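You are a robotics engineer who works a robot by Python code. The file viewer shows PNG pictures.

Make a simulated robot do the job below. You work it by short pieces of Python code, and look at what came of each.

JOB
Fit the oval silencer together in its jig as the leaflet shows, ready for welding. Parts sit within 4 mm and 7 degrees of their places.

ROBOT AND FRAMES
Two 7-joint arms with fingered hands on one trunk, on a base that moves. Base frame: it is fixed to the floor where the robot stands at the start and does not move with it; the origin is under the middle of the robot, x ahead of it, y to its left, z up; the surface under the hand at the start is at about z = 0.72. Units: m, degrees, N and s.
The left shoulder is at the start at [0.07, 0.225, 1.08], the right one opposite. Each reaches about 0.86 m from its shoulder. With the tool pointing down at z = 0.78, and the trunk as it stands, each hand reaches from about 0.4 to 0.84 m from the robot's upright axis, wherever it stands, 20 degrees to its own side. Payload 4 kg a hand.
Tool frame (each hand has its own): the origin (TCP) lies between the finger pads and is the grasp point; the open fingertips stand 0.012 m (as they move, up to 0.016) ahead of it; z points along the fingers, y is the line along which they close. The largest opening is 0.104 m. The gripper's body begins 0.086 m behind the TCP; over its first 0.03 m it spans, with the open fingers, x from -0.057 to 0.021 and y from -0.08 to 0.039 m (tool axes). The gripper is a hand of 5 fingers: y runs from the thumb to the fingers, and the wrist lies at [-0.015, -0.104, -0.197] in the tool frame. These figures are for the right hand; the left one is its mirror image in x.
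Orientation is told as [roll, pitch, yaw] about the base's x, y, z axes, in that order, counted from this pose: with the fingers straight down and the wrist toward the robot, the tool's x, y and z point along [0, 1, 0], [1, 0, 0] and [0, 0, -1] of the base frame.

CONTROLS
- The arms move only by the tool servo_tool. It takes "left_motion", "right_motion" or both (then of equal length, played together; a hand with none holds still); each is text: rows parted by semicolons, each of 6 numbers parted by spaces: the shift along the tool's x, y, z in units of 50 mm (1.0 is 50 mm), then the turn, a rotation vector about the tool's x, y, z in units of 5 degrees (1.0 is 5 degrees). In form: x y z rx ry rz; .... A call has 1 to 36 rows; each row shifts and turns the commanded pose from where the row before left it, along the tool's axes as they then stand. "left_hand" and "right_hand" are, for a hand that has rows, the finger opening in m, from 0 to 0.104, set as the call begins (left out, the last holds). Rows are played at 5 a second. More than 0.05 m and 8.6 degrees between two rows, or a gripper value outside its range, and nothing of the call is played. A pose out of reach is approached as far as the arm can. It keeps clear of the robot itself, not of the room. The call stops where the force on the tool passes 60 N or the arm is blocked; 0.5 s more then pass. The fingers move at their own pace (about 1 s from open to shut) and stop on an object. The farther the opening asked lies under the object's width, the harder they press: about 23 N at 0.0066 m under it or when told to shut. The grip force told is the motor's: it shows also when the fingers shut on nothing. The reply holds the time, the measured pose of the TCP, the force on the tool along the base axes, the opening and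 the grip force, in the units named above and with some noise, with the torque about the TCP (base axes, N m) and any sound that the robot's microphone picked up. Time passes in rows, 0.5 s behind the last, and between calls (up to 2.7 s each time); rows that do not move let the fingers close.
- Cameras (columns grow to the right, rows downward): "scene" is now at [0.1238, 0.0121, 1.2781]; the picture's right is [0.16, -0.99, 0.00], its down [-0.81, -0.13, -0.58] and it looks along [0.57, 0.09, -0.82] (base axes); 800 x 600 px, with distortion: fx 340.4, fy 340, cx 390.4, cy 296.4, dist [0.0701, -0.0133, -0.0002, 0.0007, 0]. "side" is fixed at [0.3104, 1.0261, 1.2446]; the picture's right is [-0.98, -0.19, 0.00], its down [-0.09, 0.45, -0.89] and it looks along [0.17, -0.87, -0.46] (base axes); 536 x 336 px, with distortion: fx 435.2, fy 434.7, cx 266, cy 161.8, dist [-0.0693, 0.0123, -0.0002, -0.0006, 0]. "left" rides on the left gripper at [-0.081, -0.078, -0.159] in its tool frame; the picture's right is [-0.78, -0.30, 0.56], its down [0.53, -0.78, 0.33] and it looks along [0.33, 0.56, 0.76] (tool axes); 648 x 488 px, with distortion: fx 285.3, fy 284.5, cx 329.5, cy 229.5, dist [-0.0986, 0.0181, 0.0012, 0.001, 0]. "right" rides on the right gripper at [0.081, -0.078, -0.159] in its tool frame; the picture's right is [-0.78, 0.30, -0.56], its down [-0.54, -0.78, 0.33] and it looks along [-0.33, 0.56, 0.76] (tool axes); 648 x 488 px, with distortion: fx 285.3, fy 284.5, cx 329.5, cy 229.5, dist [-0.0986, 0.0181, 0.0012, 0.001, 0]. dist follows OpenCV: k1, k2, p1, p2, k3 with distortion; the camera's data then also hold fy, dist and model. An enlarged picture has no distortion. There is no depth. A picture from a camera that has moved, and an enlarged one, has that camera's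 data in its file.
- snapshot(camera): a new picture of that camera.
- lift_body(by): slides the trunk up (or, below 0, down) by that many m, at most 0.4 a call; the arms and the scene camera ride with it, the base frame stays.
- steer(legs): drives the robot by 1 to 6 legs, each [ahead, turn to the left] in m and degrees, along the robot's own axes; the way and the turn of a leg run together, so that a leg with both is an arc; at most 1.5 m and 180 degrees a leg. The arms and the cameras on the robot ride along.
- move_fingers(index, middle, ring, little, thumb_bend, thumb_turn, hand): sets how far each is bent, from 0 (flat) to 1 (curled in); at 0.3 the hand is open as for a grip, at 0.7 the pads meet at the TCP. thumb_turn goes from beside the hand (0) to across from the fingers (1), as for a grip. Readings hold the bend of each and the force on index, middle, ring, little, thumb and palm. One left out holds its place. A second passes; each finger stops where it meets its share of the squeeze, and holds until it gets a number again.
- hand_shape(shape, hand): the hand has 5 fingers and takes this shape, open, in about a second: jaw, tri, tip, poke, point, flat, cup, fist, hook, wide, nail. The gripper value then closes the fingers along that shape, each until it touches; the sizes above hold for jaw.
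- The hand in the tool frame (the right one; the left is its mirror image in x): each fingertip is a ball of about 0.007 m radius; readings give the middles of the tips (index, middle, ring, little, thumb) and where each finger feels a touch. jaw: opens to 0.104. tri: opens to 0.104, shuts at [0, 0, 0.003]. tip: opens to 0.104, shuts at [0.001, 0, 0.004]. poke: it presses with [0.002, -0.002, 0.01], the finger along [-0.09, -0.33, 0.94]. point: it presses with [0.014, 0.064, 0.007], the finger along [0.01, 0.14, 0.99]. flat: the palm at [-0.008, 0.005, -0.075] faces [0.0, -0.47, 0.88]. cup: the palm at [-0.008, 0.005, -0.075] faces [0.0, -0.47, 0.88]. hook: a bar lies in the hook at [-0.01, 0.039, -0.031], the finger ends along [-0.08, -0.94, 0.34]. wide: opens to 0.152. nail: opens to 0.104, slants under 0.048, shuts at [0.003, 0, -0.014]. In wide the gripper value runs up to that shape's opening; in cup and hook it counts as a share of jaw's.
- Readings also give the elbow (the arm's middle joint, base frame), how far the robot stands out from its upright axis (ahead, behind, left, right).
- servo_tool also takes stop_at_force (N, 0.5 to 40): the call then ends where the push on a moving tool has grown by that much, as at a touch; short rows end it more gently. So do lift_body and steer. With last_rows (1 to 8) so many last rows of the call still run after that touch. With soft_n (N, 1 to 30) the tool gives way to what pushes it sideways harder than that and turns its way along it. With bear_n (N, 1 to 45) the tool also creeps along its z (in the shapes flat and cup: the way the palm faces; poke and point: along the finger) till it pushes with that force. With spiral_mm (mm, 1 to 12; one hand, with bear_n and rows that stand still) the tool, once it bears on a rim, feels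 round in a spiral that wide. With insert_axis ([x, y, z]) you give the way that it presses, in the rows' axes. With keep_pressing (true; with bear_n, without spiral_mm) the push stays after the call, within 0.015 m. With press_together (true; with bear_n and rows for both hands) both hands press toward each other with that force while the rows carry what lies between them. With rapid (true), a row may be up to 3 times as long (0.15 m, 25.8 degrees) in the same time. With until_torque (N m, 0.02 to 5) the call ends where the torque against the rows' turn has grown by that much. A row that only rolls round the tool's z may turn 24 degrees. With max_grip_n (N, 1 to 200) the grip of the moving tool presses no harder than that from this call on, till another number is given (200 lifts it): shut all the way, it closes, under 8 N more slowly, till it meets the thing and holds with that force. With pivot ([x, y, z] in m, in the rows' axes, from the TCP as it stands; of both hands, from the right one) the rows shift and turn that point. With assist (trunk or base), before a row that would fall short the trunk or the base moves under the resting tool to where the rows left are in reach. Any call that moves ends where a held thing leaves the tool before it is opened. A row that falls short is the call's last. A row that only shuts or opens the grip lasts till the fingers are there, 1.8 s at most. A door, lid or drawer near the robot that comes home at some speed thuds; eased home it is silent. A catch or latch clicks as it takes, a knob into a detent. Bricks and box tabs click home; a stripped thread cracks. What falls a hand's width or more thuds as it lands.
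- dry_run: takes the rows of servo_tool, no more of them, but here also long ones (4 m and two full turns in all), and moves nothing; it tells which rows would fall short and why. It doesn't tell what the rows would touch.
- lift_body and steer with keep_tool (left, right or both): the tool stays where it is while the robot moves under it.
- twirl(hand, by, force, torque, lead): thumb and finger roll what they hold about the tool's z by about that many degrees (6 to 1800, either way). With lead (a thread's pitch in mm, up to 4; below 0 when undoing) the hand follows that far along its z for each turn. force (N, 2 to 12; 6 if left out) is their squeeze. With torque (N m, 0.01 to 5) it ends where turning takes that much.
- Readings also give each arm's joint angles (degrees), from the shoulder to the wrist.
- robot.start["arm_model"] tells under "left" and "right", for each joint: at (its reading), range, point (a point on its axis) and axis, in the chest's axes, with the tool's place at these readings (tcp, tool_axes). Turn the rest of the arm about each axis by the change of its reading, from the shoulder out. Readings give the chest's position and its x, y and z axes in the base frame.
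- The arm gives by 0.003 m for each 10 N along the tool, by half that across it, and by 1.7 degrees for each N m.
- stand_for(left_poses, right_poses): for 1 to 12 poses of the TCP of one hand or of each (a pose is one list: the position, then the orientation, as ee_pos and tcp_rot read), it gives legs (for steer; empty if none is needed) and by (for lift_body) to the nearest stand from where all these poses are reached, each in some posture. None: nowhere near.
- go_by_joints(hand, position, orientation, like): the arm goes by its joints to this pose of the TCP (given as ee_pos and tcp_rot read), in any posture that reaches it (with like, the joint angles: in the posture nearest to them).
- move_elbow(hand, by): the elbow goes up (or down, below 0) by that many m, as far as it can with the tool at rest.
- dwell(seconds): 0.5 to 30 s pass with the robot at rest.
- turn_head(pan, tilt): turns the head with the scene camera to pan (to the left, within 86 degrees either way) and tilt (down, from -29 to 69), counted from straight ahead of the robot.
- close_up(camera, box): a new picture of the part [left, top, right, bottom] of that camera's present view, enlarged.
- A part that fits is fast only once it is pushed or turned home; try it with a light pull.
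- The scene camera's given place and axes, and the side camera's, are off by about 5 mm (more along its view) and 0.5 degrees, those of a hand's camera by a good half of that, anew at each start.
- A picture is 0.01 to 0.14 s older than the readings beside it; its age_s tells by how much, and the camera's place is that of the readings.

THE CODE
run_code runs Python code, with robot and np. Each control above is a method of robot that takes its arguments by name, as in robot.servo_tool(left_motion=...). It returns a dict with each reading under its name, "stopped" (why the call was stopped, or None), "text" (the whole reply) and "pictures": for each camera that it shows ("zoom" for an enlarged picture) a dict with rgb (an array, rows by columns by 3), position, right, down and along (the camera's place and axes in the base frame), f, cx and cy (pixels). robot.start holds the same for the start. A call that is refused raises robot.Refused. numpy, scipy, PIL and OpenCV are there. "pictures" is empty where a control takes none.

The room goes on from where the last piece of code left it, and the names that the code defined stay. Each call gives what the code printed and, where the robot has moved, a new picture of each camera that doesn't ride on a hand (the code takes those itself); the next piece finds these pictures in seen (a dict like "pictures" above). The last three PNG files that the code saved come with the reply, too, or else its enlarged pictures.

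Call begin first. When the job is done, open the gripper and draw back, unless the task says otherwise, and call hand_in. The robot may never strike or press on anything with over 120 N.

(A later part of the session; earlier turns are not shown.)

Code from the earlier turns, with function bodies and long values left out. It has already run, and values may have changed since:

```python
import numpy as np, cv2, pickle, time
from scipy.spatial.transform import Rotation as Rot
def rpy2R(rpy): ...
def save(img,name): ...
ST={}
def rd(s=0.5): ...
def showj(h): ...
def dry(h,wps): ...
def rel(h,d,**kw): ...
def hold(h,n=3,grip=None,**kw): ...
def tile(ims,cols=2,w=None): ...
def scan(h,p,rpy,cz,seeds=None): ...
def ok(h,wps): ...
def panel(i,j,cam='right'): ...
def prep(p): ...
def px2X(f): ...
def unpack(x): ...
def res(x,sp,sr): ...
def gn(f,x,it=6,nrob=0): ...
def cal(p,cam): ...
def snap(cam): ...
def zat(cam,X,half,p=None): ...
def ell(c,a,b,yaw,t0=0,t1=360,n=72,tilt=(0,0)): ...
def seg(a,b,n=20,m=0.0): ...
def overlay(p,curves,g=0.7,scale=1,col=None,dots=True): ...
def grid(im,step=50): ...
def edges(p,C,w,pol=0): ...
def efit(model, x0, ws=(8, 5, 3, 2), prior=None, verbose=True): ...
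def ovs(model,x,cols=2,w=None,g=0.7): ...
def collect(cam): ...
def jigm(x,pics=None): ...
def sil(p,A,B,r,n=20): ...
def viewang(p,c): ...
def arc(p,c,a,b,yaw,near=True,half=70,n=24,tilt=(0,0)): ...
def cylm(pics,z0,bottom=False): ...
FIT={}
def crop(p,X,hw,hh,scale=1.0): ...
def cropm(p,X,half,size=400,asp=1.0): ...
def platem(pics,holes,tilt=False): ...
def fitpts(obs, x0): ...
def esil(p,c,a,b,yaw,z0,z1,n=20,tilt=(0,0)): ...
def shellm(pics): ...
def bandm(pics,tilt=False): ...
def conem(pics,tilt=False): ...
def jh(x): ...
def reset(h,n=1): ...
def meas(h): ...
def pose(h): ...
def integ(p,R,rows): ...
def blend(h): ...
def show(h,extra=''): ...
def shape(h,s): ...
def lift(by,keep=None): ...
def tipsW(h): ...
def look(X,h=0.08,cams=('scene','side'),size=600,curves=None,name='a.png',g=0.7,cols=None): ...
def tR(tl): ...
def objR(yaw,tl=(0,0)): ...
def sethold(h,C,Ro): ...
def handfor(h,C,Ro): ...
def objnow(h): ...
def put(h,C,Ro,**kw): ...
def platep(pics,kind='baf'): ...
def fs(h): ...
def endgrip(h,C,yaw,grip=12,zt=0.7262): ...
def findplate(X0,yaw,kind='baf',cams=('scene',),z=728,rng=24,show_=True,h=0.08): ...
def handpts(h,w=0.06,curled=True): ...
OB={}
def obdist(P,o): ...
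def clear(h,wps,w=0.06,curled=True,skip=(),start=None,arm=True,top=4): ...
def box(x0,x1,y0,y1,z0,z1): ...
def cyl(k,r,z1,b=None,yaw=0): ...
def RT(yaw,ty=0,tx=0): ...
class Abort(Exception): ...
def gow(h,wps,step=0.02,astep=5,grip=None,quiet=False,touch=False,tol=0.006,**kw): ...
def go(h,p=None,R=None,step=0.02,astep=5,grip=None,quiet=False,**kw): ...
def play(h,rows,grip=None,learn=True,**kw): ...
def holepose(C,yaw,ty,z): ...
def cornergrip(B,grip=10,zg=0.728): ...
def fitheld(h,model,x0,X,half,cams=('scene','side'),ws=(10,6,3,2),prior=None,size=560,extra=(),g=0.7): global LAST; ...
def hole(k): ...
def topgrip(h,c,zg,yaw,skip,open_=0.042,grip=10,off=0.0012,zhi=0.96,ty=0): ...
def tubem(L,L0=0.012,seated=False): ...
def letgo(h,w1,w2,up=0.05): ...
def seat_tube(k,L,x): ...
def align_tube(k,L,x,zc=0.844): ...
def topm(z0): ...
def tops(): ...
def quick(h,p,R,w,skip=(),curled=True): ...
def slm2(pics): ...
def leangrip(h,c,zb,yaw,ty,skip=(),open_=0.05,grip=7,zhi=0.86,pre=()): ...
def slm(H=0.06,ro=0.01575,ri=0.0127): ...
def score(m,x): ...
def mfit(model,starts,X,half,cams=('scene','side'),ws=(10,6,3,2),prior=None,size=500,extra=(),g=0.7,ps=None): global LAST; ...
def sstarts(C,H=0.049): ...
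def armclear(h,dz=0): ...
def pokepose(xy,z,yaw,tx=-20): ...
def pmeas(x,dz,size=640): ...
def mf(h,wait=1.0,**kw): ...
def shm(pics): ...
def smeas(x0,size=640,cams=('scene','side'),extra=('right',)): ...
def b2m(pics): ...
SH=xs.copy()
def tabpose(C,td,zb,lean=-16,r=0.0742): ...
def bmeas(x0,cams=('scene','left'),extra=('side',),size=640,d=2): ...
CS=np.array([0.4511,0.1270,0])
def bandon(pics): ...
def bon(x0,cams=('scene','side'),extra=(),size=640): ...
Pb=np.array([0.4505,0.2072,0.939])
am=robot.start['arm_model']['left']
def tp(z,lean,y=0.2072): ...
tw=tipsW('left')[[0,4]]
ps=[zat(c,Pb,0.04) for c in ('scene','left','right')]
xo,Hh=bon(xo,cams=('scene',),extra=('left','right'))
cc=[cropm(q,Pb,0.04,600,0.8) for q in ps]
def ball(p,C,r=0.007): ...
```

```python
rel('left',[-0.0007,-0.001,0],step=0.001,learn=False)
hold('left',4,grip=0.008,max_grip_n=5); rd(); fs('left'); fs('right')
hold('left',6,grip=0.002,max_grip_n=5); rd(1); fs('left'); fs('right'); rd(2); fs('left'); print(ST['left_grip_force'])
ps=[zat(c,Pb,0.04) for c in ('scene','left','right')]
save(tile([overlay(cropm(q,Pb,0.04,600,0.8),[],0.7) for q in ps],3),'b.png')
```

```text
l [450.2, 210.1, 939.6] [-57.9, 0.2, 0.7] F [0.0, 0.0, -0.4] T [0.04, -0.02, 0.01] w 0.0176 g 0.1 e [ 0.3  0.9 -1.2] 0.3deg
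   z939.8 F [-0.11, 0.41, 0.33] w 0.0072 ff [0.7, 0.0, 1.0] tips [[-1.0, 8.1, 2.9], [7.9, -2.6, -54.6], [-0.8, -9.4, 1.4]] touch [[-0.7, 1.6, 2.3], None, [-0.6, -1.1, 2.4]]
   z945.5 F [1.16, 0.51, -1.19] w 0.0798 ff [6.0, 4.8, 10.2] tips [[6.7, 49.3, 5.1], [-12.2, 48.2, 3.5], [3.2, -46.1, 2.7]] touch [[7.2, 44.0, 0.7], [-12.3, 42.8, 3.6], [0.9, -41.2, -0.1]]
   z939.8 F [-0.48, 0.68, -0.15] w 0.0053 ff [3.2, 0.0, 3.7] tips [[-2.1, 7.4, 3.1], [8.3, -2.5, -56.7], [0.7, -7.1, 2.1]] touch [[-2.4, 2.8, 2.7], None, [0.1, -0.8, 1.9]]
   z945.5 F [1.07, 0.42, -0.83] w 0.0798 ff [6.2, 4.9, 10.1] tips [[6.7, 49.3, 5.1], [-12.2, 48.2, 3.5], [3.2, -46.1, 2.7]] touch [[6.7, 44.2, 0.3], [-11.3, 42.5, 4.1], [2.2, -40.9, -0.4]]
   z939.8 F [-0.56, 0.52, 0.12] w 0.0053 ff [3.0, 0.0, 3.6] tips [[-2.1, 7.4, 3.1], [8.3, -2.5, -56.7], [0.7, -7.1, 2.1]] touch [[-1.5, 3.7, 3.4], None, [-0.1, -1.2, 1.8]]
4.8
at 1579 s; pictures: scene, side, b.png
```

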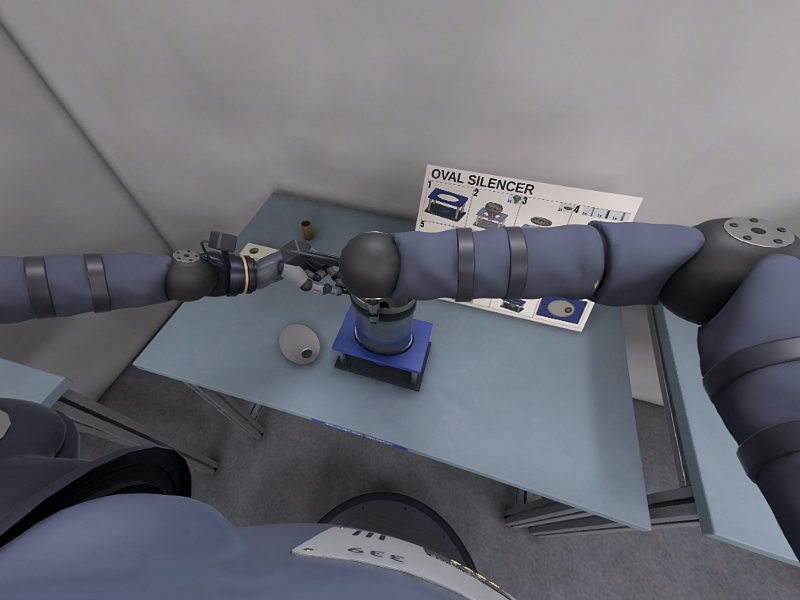

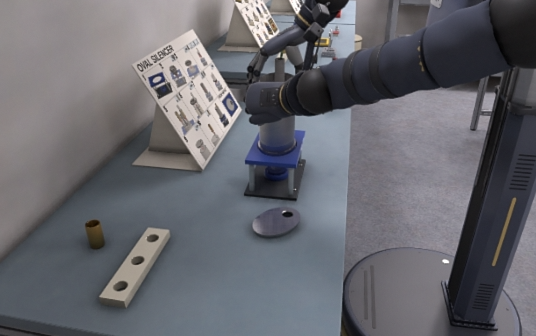

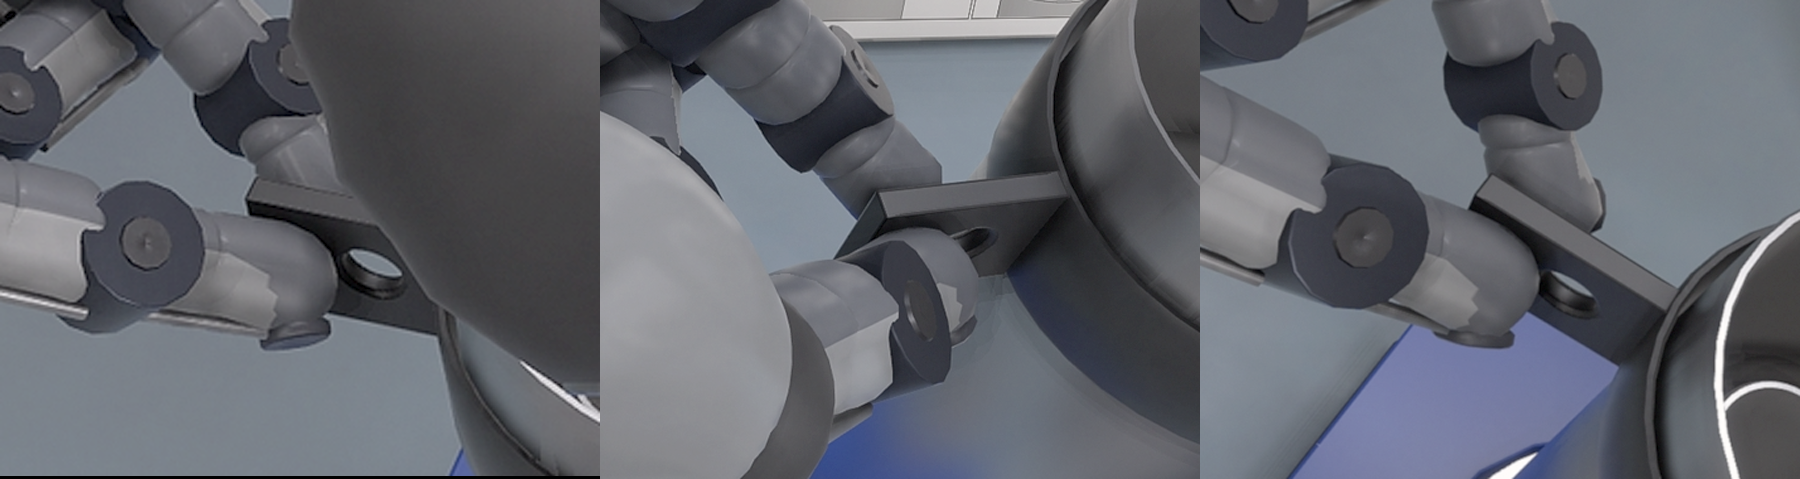

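```python
r=robot.move_fingers(hand='right',index=0.30,middle=0.30,thumb_bend=0.30); print(r['right_bend'],r['right_finger forces'],r['right_ft_force'],[l for l in r['text'].split('\n') if 'sound' in l or 'heard' in l])
rd(1.5); print(ST['right_bend'],ST['right_finger forces'],ST['right_mean force']); fs('left')
assert max(ST['right_finger forces'])<0.5
rel('right',[0,0,0.04],step=0.004,stop_at_force=3); rel('right',[0,-0.01,0.05],step=0.008,stop_at_force=4)
go('right',np.array([0.47,-0.22,1.08]),RT(25),step=0.012); rd(); fs('left'); show('left')
xo,Hh=bon(xo,cams=('scene',),extra=('left','side'))
```

```text
[0.34, 0.31, 0.25, 0.26, 0.17, 0.98] [2.6, 0.0, 0.0, 0.1, 0.1, 0.0] [2.5, 0.1, 1.1] []
[0.32, 0.3, 0.25, 0.26, 0.3, 0.98] [0.1, 0.0, 0.0, 0.1, 0.0, 0.0] [0.13, 0.21, 0.17]
   z939.8 F [0.18, 0.3, 0.12] w 0.0055 ff [3.6, 0.1, 3.4] tips [[-1.3, 8.4, 2.7], [8.3, -2.5, -56.7], [-1.2, -8.2, 1.8]] touch [[-1.2, 2.9, 2.3], None, [-1.2, -0.9, 2.1]]
r [450.2, 128.2, 985.4] [1.1, -0.1, 3.1] F [-0.1, -0.1, -0.2] T [-0.02, -0.02, -0.01] w 0.1037 g 0.0 e [ 0.6  0.4 -1. ] 0.1deg
r [449.7, 115.7, 1036.0] [1.1, -0.1, 3.1] F [-0.4, -0.5, -0.5] T [0.0, 0.0, 0.02] w 0.1035 g 0.1 e [ 0.  -2.1 -0.3] 0.1deg
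r [469.9, -220.4, 1080.1] [0.1, 0.1, 24.6] F [-0.8, 0.2, 0.5] T [0.03, 0.02, -0.04] w 0.1035 g 0.0 e [-0.1 -0.4  0.1] 0.4deg
   z940.1 F [-0.31, 0.51, -0.02] w 0.0044 ff [3.7, 0.0, 3.9] tips [[-1.3, 8.4, 2.7], [8.3, -2.5, -56.7], [-1.0, -7.7, 3.0]] touch [[-1.5, 2.3, 3.1], None, [-0.8, -1.1, 3.0]]
l [450.3, 210.0, 940.1] [-57.9, 0.2, 0.7] F [-0.1, 0.7, 0.4] T [0.0, 0.01, 0.03] w 0.0044 g 5.4 
fit [456.37 129.48 933.86  88.6    2.26   1.33] | sc 11/24 0.07, sc 13/24 0.14, sc 8/12 0.47, sc 7/12 0.52, sc 3/12 0.11
[456.37 129.48 933.86  88.6    2.26   1.33] hole [457.9 199.8 925.6]
at 1594 s; pictures: scene, side, a.png
```

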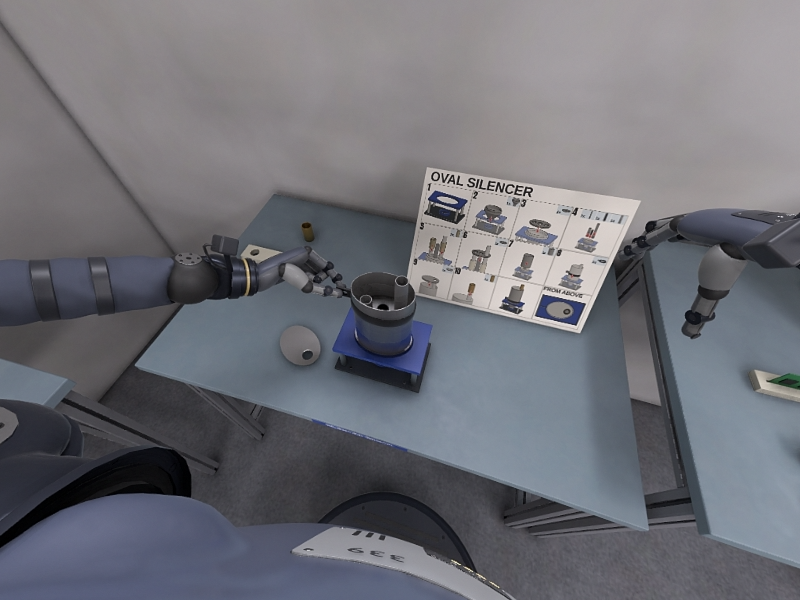

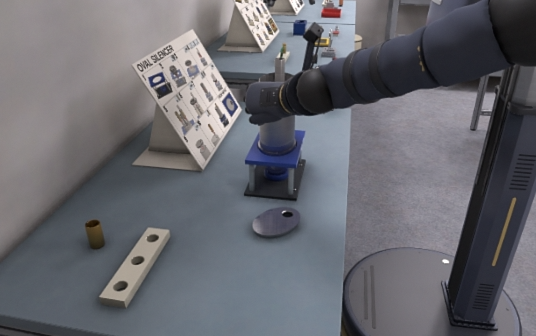

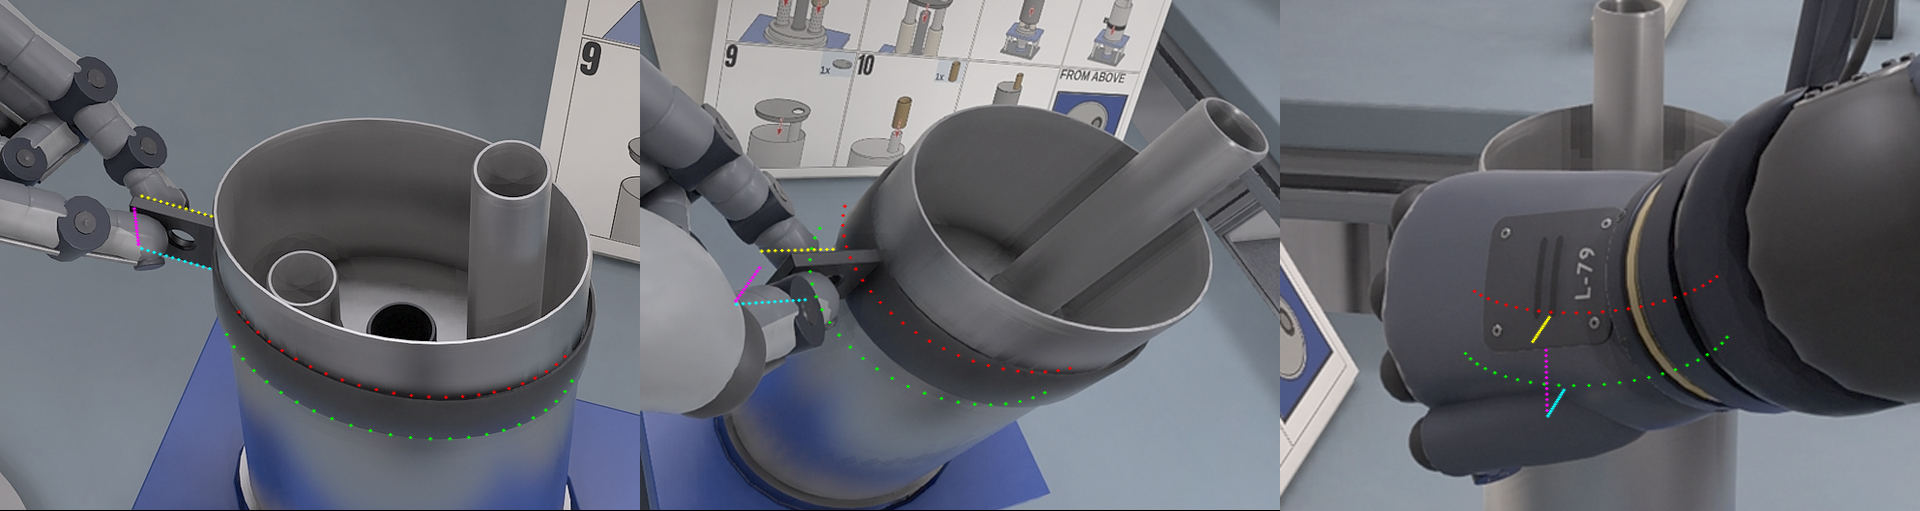

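```python
p0,R0=pose('left')
def tabdown(dz,lean):
    R=RT(0.5,-lean); ball=p0+R0[:,2]*0.0035+[0,0,dz]
    r=go('left',ball-R[:,2]*0.0035,R,step=0.002,astep=1,learn=False,stop_at_force=3,touch=True); rd(); fs('left'); showj('left'); return r
for dz,l in ((-0.015,57),(-0.04,55)):
    r=tabdown(dz,l)
    if r['stopped']: break
ps=look(CS+[0,0.03,0.90],0.09,cams=('scene','left'),size=700)
```

```text
l [451.1, 210.1, 921.3] [-114.7, -0.4, 1.3] F [0.1, 0.2, -0.1] T [0.06, 0.0, 0.0] w 0.0049 g 5.1 e [ 1.2  0.7 -1.2] 57.7deg
   z921.4 F [-0.06, -0.7, 0.11] w 0.0049 ff [3.7, 0.0, 3.8] tips [[-1.3, 8.4, 2.7], [8.3, -2.5, -56.7], [-1.0, -7.7, 3.0]] touch [[-1.1, 2.1, 2.5], None, [-0.1, -1.1, 3.2]]
left q [8.2, 52.1, -49.1, 83.0, 23.4, 58.6, 127.4] elbow [0.1131, 0.4766, 1.0137] chest [0.0007, -0.0003, 1.2226]
l [451.1, 209.1, 896.0] [-113.0, 0.0, 1.2] F [-0.4, -1.8, -0.1] T [0.05, 0.02, 0.0] w 0.0059 g 5.2 e [ 1.2 -0.3 -1.6] 58.0deg
   z896.1 F [0.15, -1.27, -0.13] w 0.0059 ff [3.4, 0.1, 3.4] tips [[-1.3, 8.4, 2.7], [8.3, -2.5, -56.7], [0.6, -6.6, 1.8]] touch [[-1.2, 3.3, 3.3], None, [-0.1, -0.7, 2.4]]
left q [9.1, 50.1, -50.5, 78.1, 21.4, 60.3, 127.4] elbow [0.1171, 0.4682, 1.0034] chest [0.0006, -0.0005, 1.2226]
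at 1611 s; pictures: scene, side, a.png
```

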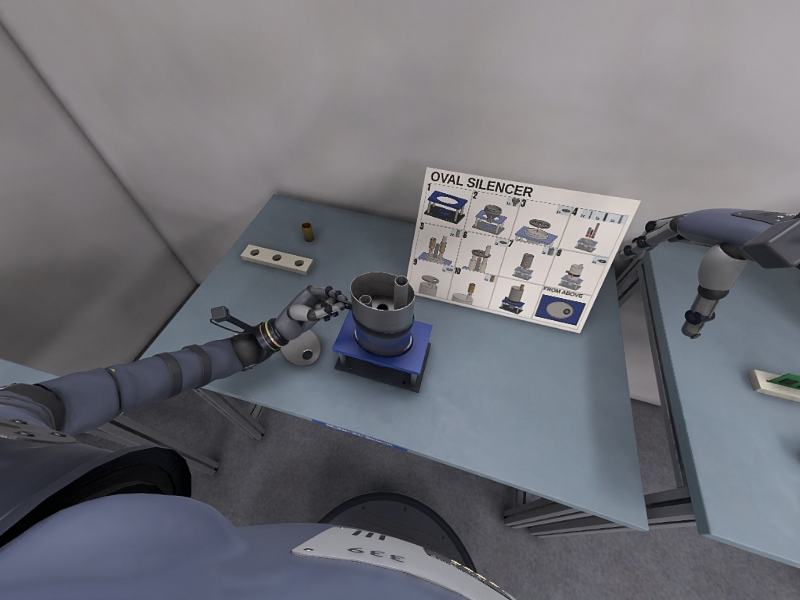

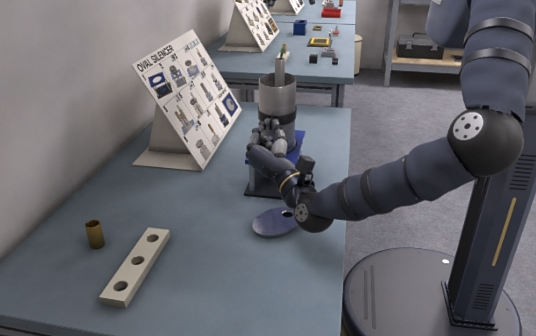

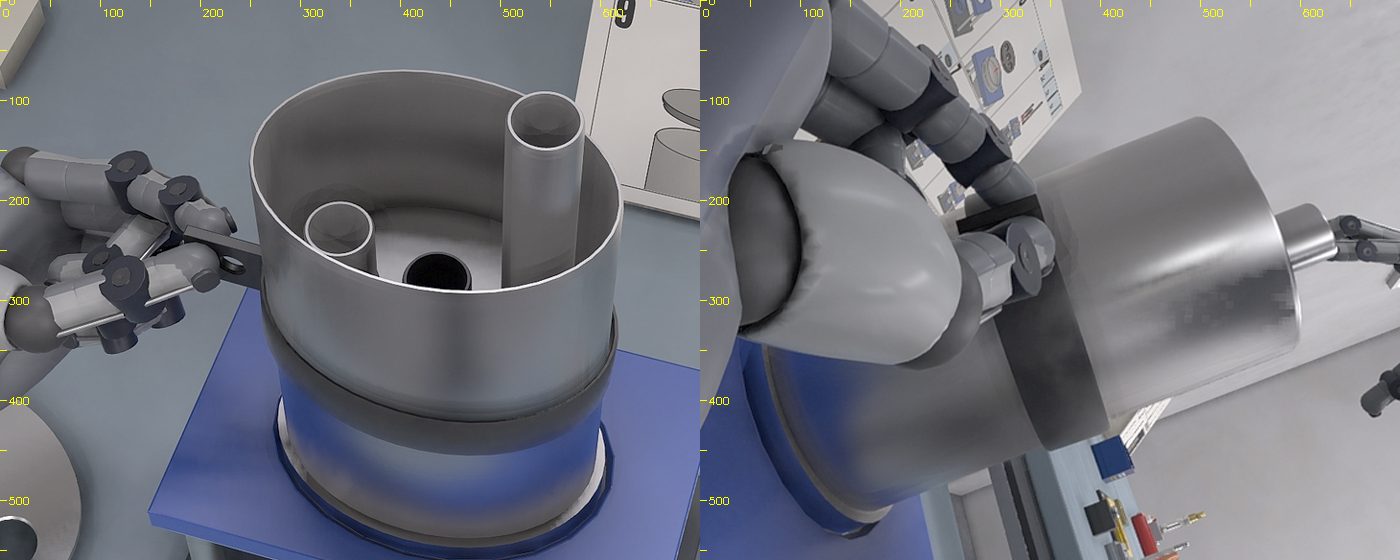

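```python
Pt0,Rt0=p0.copy(),R0.copy()
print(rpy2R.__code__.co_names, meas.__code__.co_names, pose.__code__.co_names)
import types
users=[n for n,f in list(globals().items()) if isinstance(f,types.FunctionType) and ('R0' in f.__code__.co_names or 'p0' in f.__code__.co_names)]
print(users)
R0=np.array([[0,1,0],[1,0,0],[0,0,-1.]]).T
for h in ('left','right'):
    p,R=pose(h); q,Q=meas(h); print(h,np.round((q-p)*1000,1),np.degrees(Rot.from_matrix(Q.T@R).magnitude()),ST[h+'_tcp_rot'],np.round(R[:,2],3))
print(np.round(RT(0.5,-58)[:,2],3),np.round(Rt0[:,2],3))
armclear('left'); print(ST['left_mean force'],ST['left_finger forces'])
p,R=pose('left'); print(clear('left',[(p,R)],w=0.004,top=4))
r=robot.dwell(seconds=0.5); print([l for l in r['text'].split('\n') if 'stops' in l or 'sound' in l])
```

```text
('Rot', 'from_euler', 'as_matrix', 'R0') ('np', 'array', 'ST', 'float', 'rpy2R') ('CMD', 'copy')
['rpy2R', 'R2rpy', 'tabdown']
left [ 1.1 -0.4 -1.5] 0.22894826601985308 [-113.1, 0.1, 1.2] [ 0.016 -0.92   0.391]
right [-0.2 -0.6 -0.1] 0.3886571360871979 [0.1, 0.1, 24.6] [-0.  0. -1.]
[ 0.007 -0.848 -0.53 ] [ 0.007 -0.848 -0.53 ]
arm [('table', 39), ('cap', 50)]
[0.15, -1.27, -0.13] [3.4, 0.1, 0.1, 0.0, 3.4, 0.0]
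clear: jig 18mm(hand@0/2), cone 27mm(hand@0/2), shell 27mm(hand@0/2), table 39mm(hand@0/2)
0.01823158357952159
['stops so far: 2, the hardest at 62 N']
at 1612 s; pictures: scene, side
```

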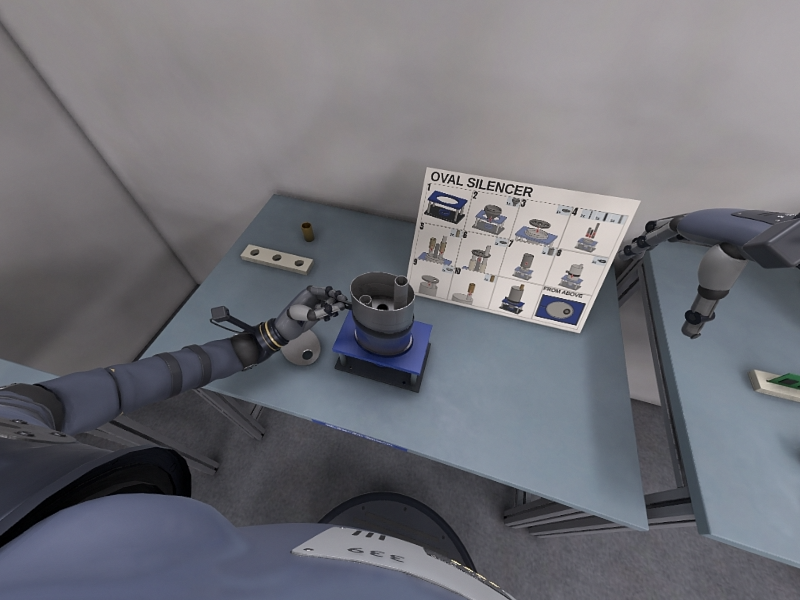

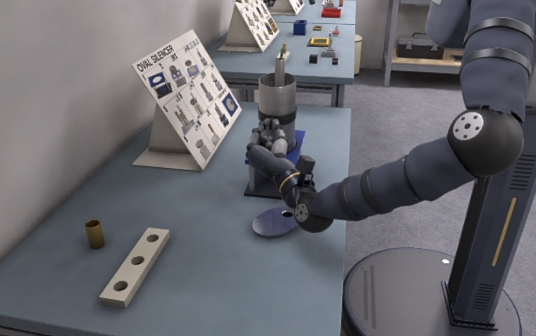

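```python
BALL=Pt0+Rt0[:,2]*0.0035+[0,-0.0005,0]
def tabpose2(dz,lean):
    R=RT(0.5,-lean); return BALL+[0,0,dz]-R[:,2]*0.0035,R
def tabdown(dz,lean):
    r=go('left',*tabpose2(dz,lean),step=0.002,astep=1.5,learn=False,stop_at_force=3,touch=True); rd(); fs('left'); showj('left'); return r
W=[tabpose2(-0.04,85),tabpose2(-0.045,60),tabpose2(-0.075,55),tabpose2(-0.111,52)]
print(ok('left',W),clear('left',W,w=0.004,top=3))
for dz,l in ((-0.04,85),(-0.045,60),(-0.075,55)):
    r=tabdown(dz,l)
    if r['stopped']: break
ps=look(CS+[0,0.03,0.87],0.09,cams=('scene','left'),size=700)
```

```text
clear: jig 12mm(hand@16/17), shell 24mm(hand@16/17), cone 26mm(hand@16/17)
True 0.011762379609812293
l [450.7, 211.5, 898.9] [-84.8, -0.2, 0.8] F [0.1, 1.1, 0.1] T [-0.01, 0.01, 0.02] w 0.0055 g 4.8 e [ 0.8  2.3 -0.4] 0.4deg
   z898.8 F [0.22, 0.3, -0.19] w 0.0056 ff [3.5, 0.1, 3.3] tips [[-1.6, 8.1, 4.2], [8.3, -2.5, -56.7], [-0.5, -6.4, 2.0]] touch [[-2.5, 3.0, 3.9], None, [-1.4, -0.8, 2.5]]
left q [10.9, 65.4, -51.2, 95.9, 14.8, 35.2, 121.2] elbow [0.1118, 0.5159, 1.0759] chest [0.0007, -0.0002, 1.2226]
l [450.4, 210.4, 895.2] [-59.9, -0.2, 0.7] F [-0.4, -0.5, 0.0] T [0.01, 0.03, 0.05] w 0.0037 g 5.2 e [ 0.5  1.6 -0.5] 0.3deg
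   z895.1 F [-0.32, -0.19, -0.08] w 0.0037 ff [3.3, 0.0, 3.5] tips [[-1.2, 8.1, 3.6], [8.3, -2.5, -56.7], [-0.1, -7.8, 2.5]] touch [[-1.4, 3.2, 2.8], None, [0.3, -1.4, 2.7]]
left q [26.5, 75.5, -64.5, 110.2, -0.3, 10.1, 128.6] elbow [0.1249, 0.5397, 1.1376] chest [0.0006, -0.0003, 1.2226]
l [450.5, 210.7, 866.5] [-55.2, -0.3, 0.8] F [-0.4, 0.2, -0.3] T [-0.02, 0.0, 0.0] w 0.0036 g 4.6 e [0.6 2.1 0.5] 0.5deg
   z866.3 F [0.41, -0.17, -0.03] w 0.0036 ff [3.7, 0.1, 3.5] tips [[-1.2, 8.1, 3.6], [8.3, -2.5, -56.7], [-0.8, -7.6, 3.2]] touch [[-1.4, 3.4, 3.3], None, [0.0, -1.5, 2.8]]
left q [29.0, 73.6, -69.0, 108.8, -3.6, 6.3, 127.8] elbow [0.1293, 0.5383, 1.1265] chest [0.0006, -0.0002, 1.2226]
at 1625 s; pictures: scene, side, a.png
```

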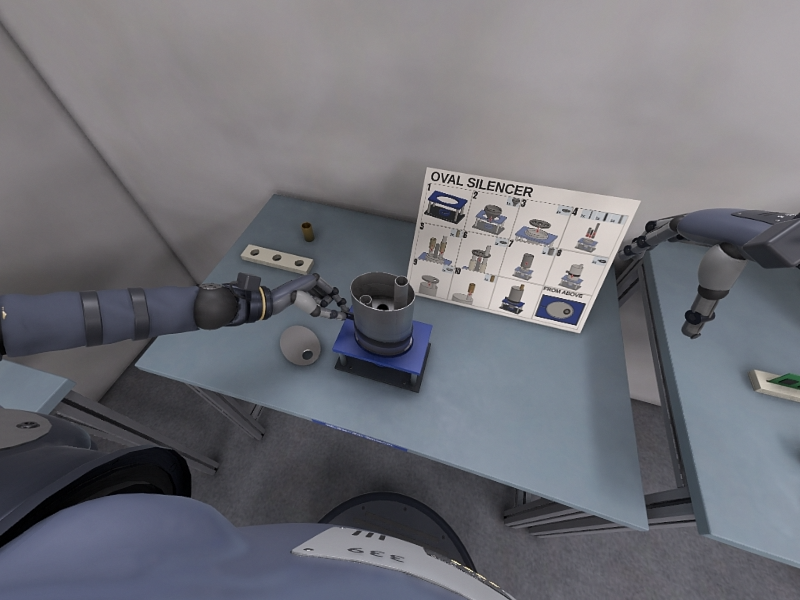

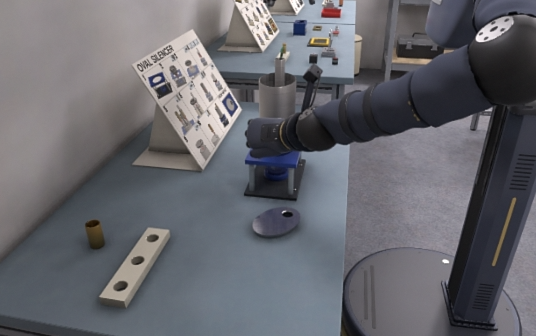

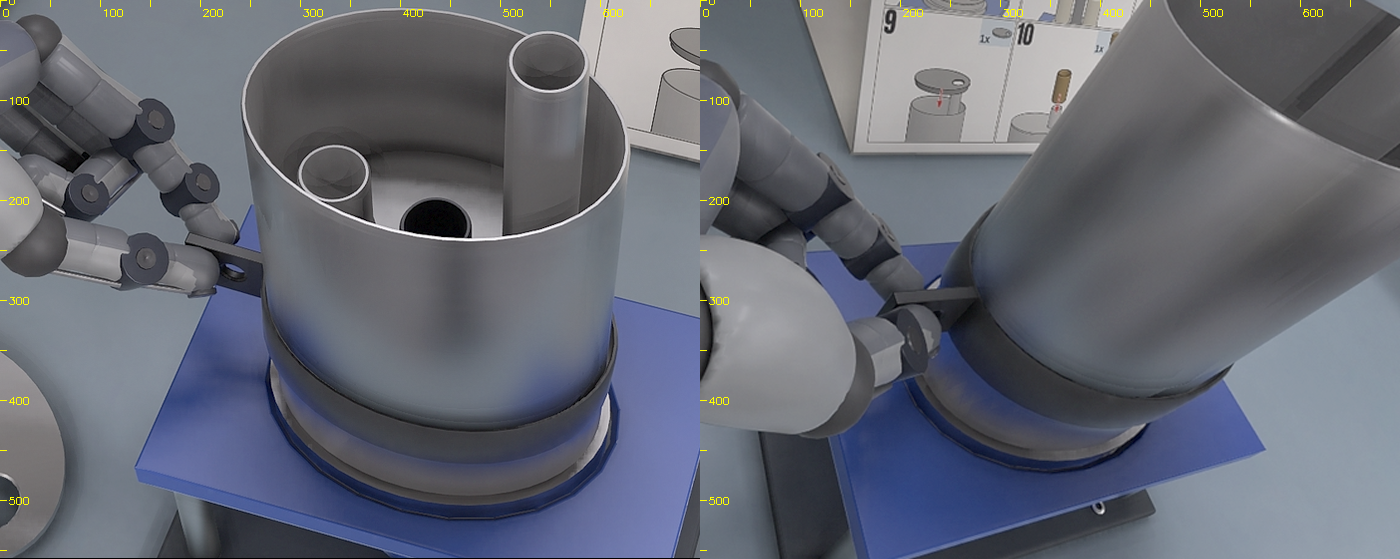

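```python
r=tabdown(-0.098,52)
if not r['stopped']:
    r=go('left',*tabpose2(-0.118,50),step=0.001,astep=1.5,learn=False,stop_at_force=2.2,touch=True); rd(); fs('left'); print(ST['left_finger forces'])
print(np.round(tipsW('left')[[0,4]]*1000,1))
ps=look(CS+[0,0.03,0.83],0.09,cams=('scene','left'),size=700)
```

```text
l [449.6, 210.4, 842.8] [-52.2, 0.1, 0.8] F [-0.3, 0.5, -0.2] T [0.01, -0.02, -0.02] w 0.0043 g 4.5 e [-0.3  1.9 -0.3] 0.4deg
   z842.8 F [0.2, -0.08, -0.17] w 0.0043 ff [3.6, 0.1, 3.2] tips [[-1.2, 8.1, 3.6], [8.3, -2.5, -56.7], [0.0, -6.5, 2.7]] touch [[-1.5, 2.8, 3.1], None, [-1.0, -0.5, 2.8]]
left q [30.9, 71.8, -72.6, 107.3, -5.2, 4.0, 127.1] elbow [0.1382, 0.5345, 1.1196] chest [0.0006, -0.0002, 1.2226]
STOPPED stopped in row 15 (left hand): the force on the tool changed by as much as was asked; the 
l [449.4, 209.1, 833.5] [-50.9, -0.2, 0.8] F [0.3, 0.9, 1.1] T [0.0, -0.02, -0.02] w 0.005 g 4.8 e [-0.5  0.7 10.3] 1.0deg
   z833.6 F [-0.11, -0.08, 0.97] w 0.005 ff [3.9, 0.1, 3.8] tips [[-1.2, 8.1, 3.6], [8.3, -2.5, -56.7], [-1.5, -7.3, 2.1]] touch [[-0.9, 3.4, 3.0], None, [-0.7, -0.9, 2.5]]
[3.9, 0.1, 0.0, 0.0, 3.8, 0.0]
[[458.  205.  832.2]
 [442.6 205.8 833.4]]
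at 1633 s; pictures: scene, side, a.png
```

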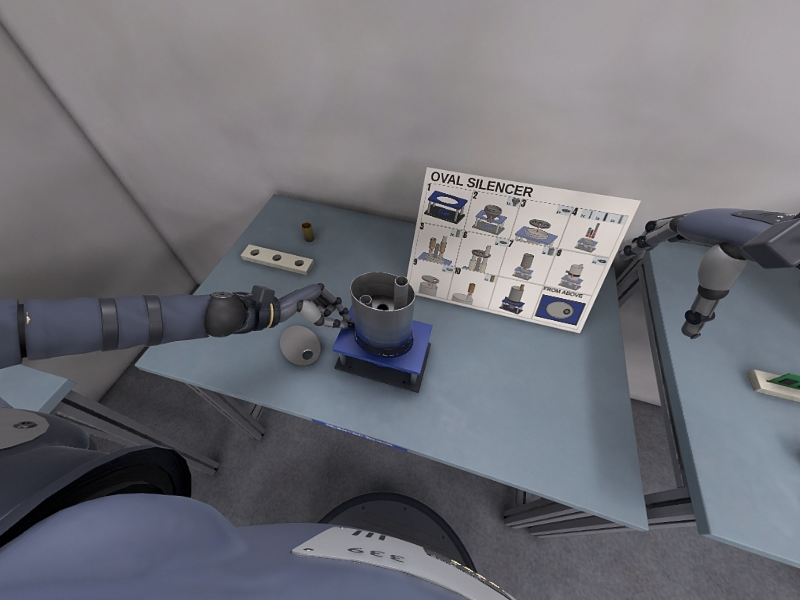

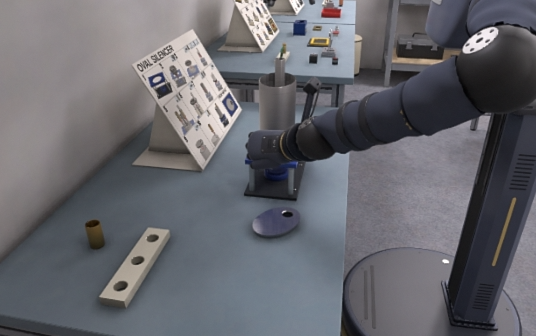

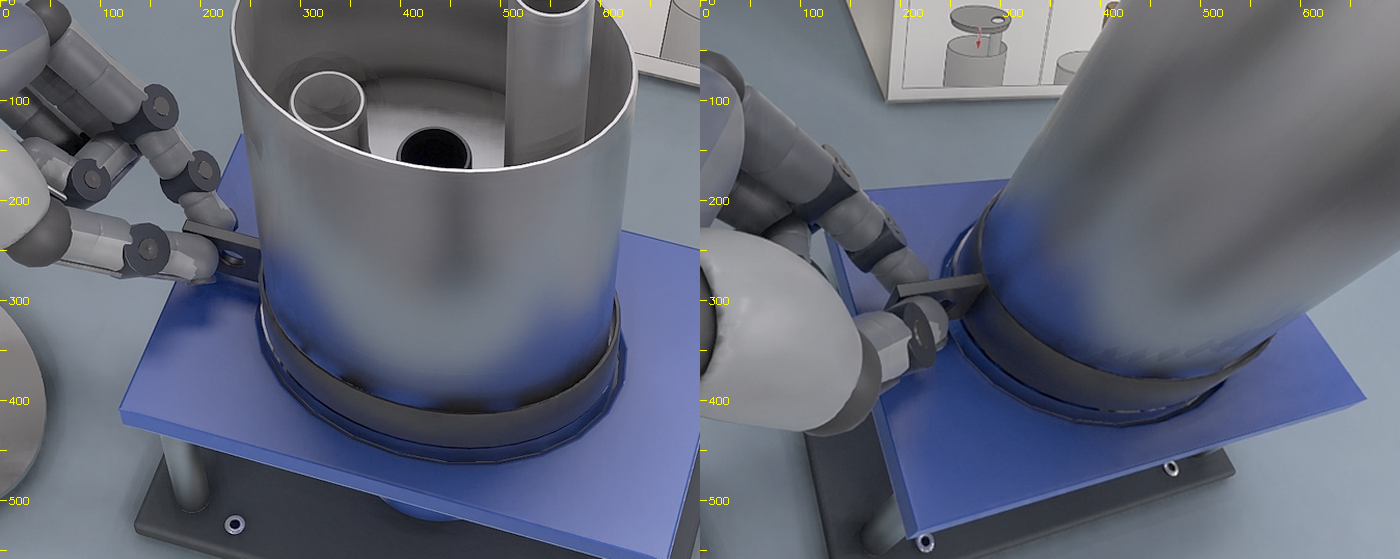

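```python
for i in range(9):
    rel('left',[0,0,-0.001],step=0.001,learn=False,quiet=True); rd(0.7)
    F=ST['left_mean force']; print(i,'z %.1f'%(ST['left_ee_pos'][2]*1000),F,ST['left_finger forces'],np.round(tipsW('left')[[0,4],2]*1000,1))
    if F[2]>2.5: break
ps=look(CS+[0,0.03,0.83],0.09,cams=('scene','left'),size=700)
```

```text
0 z 833.5 [-0.14, 0.05, 2.5] [4.0, 0.1, 0.1, 0.1, 4.0, 0.1] [831.2 832. ]
1 z 832.2 [-0.16, 0.37, 2.86] [4.0, 0.1, 0.1, 0.1, 4.2, 0.0] [830.6 829.1]
at 1635 s; pictures: scene, side, a.png
```

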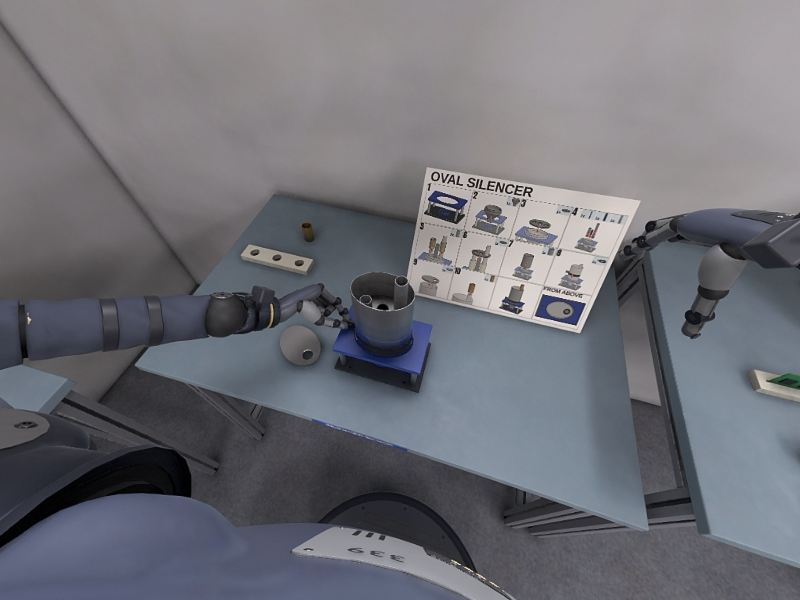

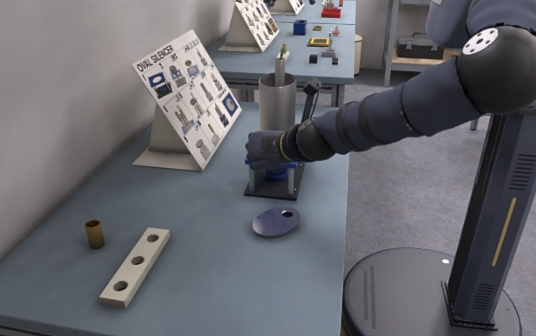

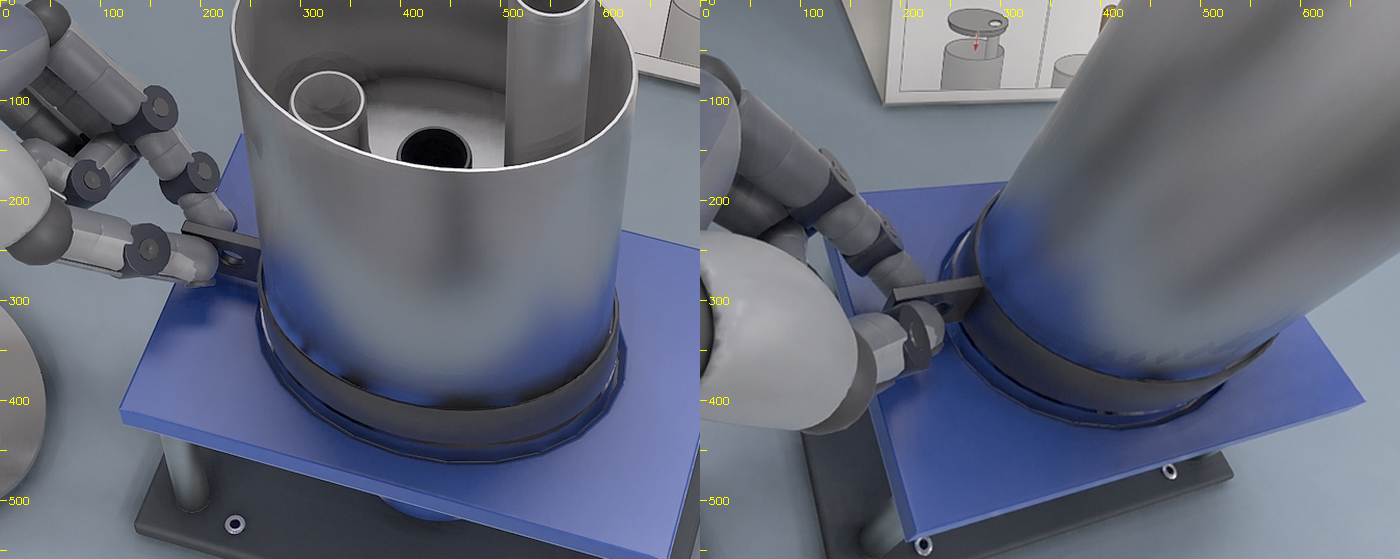

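```python
rel('left',[0,0,0.0012],step=0.001,learn=False,quiet=True)
hold('left',4,grip=0.012,max_grip_n=3); hold('left',4,grip=0.03); fs('left')
rel('left',[0,0.04,0.02],step=0.004,stop_at_force=3)
W=[(np.array([0.43,0.36,0.92]),RT(0,-40)),(np.array([0.36,0.52,0.88]),RT(10,-10)),(np.array([0.30,0.58,0.83]),RT(20))]
print(ok('left',W),clear('left',W,w=0.03,top=3)); gow('left',W,step=0.015); showj('left')
xo,Hh=bon(np.r_[451,127,839.5,90.6,0,0],size=900)
xs=smeas(SH,extra=()); xo,Hh=bon(xo,size=900)
```

```text
z830.6 F [0.0, 0.04, 0.14] w 0.0305 ff [0.0, 0.0, 0.0] tips [[-0.6, 20.8, 3.6], [8.5, -3.5, -46.6], [-0.8, -21.5, 2.8]] touch [[-1.2, 2.2, 3.3], None, [-1.7, -1.4, 3.4]]
l [450.9, 249.9, 851.3] [-50.9, -0.2, 0.8] F [0.1, 0.3, 0.1] T [-0.01, 0.0, -0.02] w 0.0305 g 0.1 e [ 1.   1.5 -1.4] 0.4deg
clear: jig 51mm(hand@0/29), shell 66mm(hand@0/29), cone 73mm(hand@0/29)
True 0.05145187260788085
l [299.8, 580.6, 831.8] [0.1, -0.1, 20.3] F [-0.6, 0.2, -0.6] T [0.02, 0.02, 0.02] w 0.0305 g 0.1 e [-0.2  0.6  1.8] 0.3deg
left q [8.3, 110.1, -72.0, 109.8, -31.8, -16.2, 145.3] elbow [0.0623, 0.5426, 1.3082] chest [0.0005, 0.0007, 1.2118]
fit [450.62 127.42 838.75  89.5   -0.41   0.08] | sc 13/24 0.32, sc 18/24 0.30, sc 11/12 0.14, sc 12/12 0.04, sc 12/12 0.06, si 8/24 0.39, si 13/24 0.22, si 11/12 0.44, si 8/12 0.20, si 6/12 0.47
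[450.62 127.42 838.75  89.5   -0.41   0.08] hole [451.2 197.3 827.3]
fit [451.44 127.93 966.49 -90.16   0.13  -0.2 ] | sc 14/24 0.12, sc 23/24 0.11, sc 0/24 -1.00, sc 18/26 0.28, sc 21/26 0.10, si 15/24 0.20, si 20/24 0.18, si 1/24 1.17, si 16/26 0.22, si 18/26 0.31
top [451.44 127.93 966.49 -90.16   0.13  -0.2 ] bottom [451.96 128.26 816.5 ]
fit [450.71 127.15 837.71  89.63   0.53   0.01] | sc 11/24 0.28, sc 18/24 0.51, sc 12/12 0.20, sc 11/12 0.10, sc 12/12 0.13, si 12/24 0.35, si 17/24 0.16, si 11/12 0.42, si 7/12 0.20, si 11/12 0.12
[450.71 127.15 837.71  89.63   0.53   0.01] hole [451.2 197.2 827.4]
at 1649 s; pictures: scene, side, a.png
```

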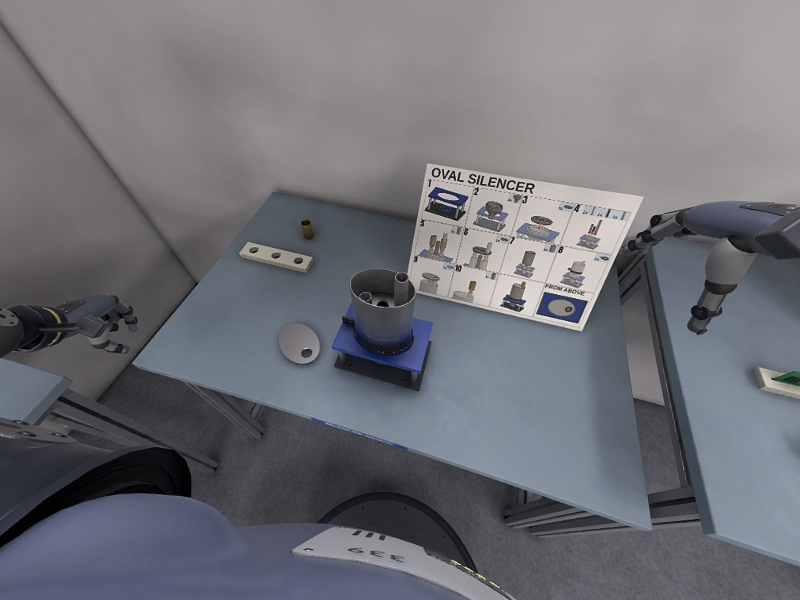

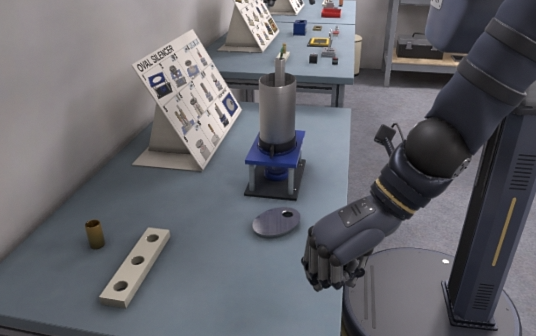

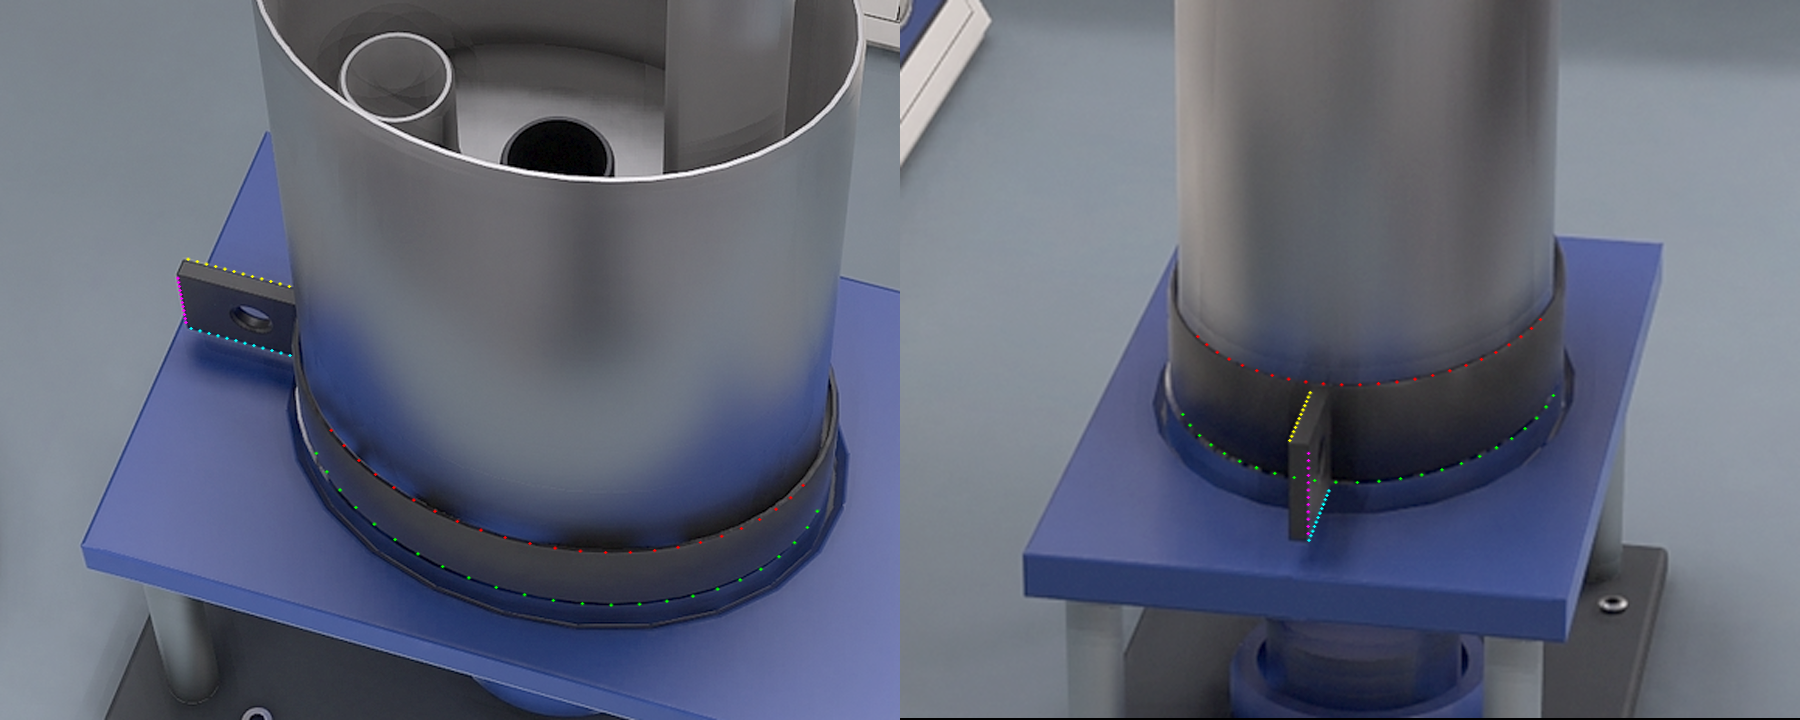

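```python
SH=xs.copy(); BAND=xo.copy()
OB['bandJ']=('cyl',0.451,0.1272,0.059,0.043,90,0.81,0.839); OB['tabJ']=('cyl',0.4512,0.199,0.016,0.003,90,0.81,0.839)
K=findplate(FIT['cap'],FIT['cap'][3],kind='cap',cams=('scene','side'),z=730.8,rng=3); print(K)
kc=np.r_[K[:2]/1000,0]; ky=K[3]+90; Rg=RT(ky,0,-0.5); pk=kc+Rg[:,0]*0.002; pk[2]=0
W=[(np.array([0.40,0.45,0.86]),RT(-10)),(pk+[0,0,0.82],Rg),(pk+[0,0,0.733],None),(pk+[0,0,0.80],None),(np.array([0.44,0.30,1.04]),RT(0)),(CS+[0,0,1.04],RT(0)),(CS+[0,0,0.97],None)]
print(ok('left',W)); clear('left',W[:-1],w=0.1,skip=('cap','table'),top=4)
look(kc+[0,0,0.727],0.06,size=900,name='b.png');
```

```text
fit [ 420.54  315.54  731.53 -124.99   -0.      0.  ] | sc 62/72 0.16, sc 15/28 0.53, si 54/72 0.19, si 8/28 0.35
[ 420.5372  315.5431  731.5316 -124.9882   -0.0004    0.0002]
True
clear: tabJ 15mm(hand@24/63), jig 38mm(hand@26/63), tL 67mm(hand@62/63), cone 77mm(hand@24/63)
at 1649 s; pictures: scene, side, a.png, b.png
```

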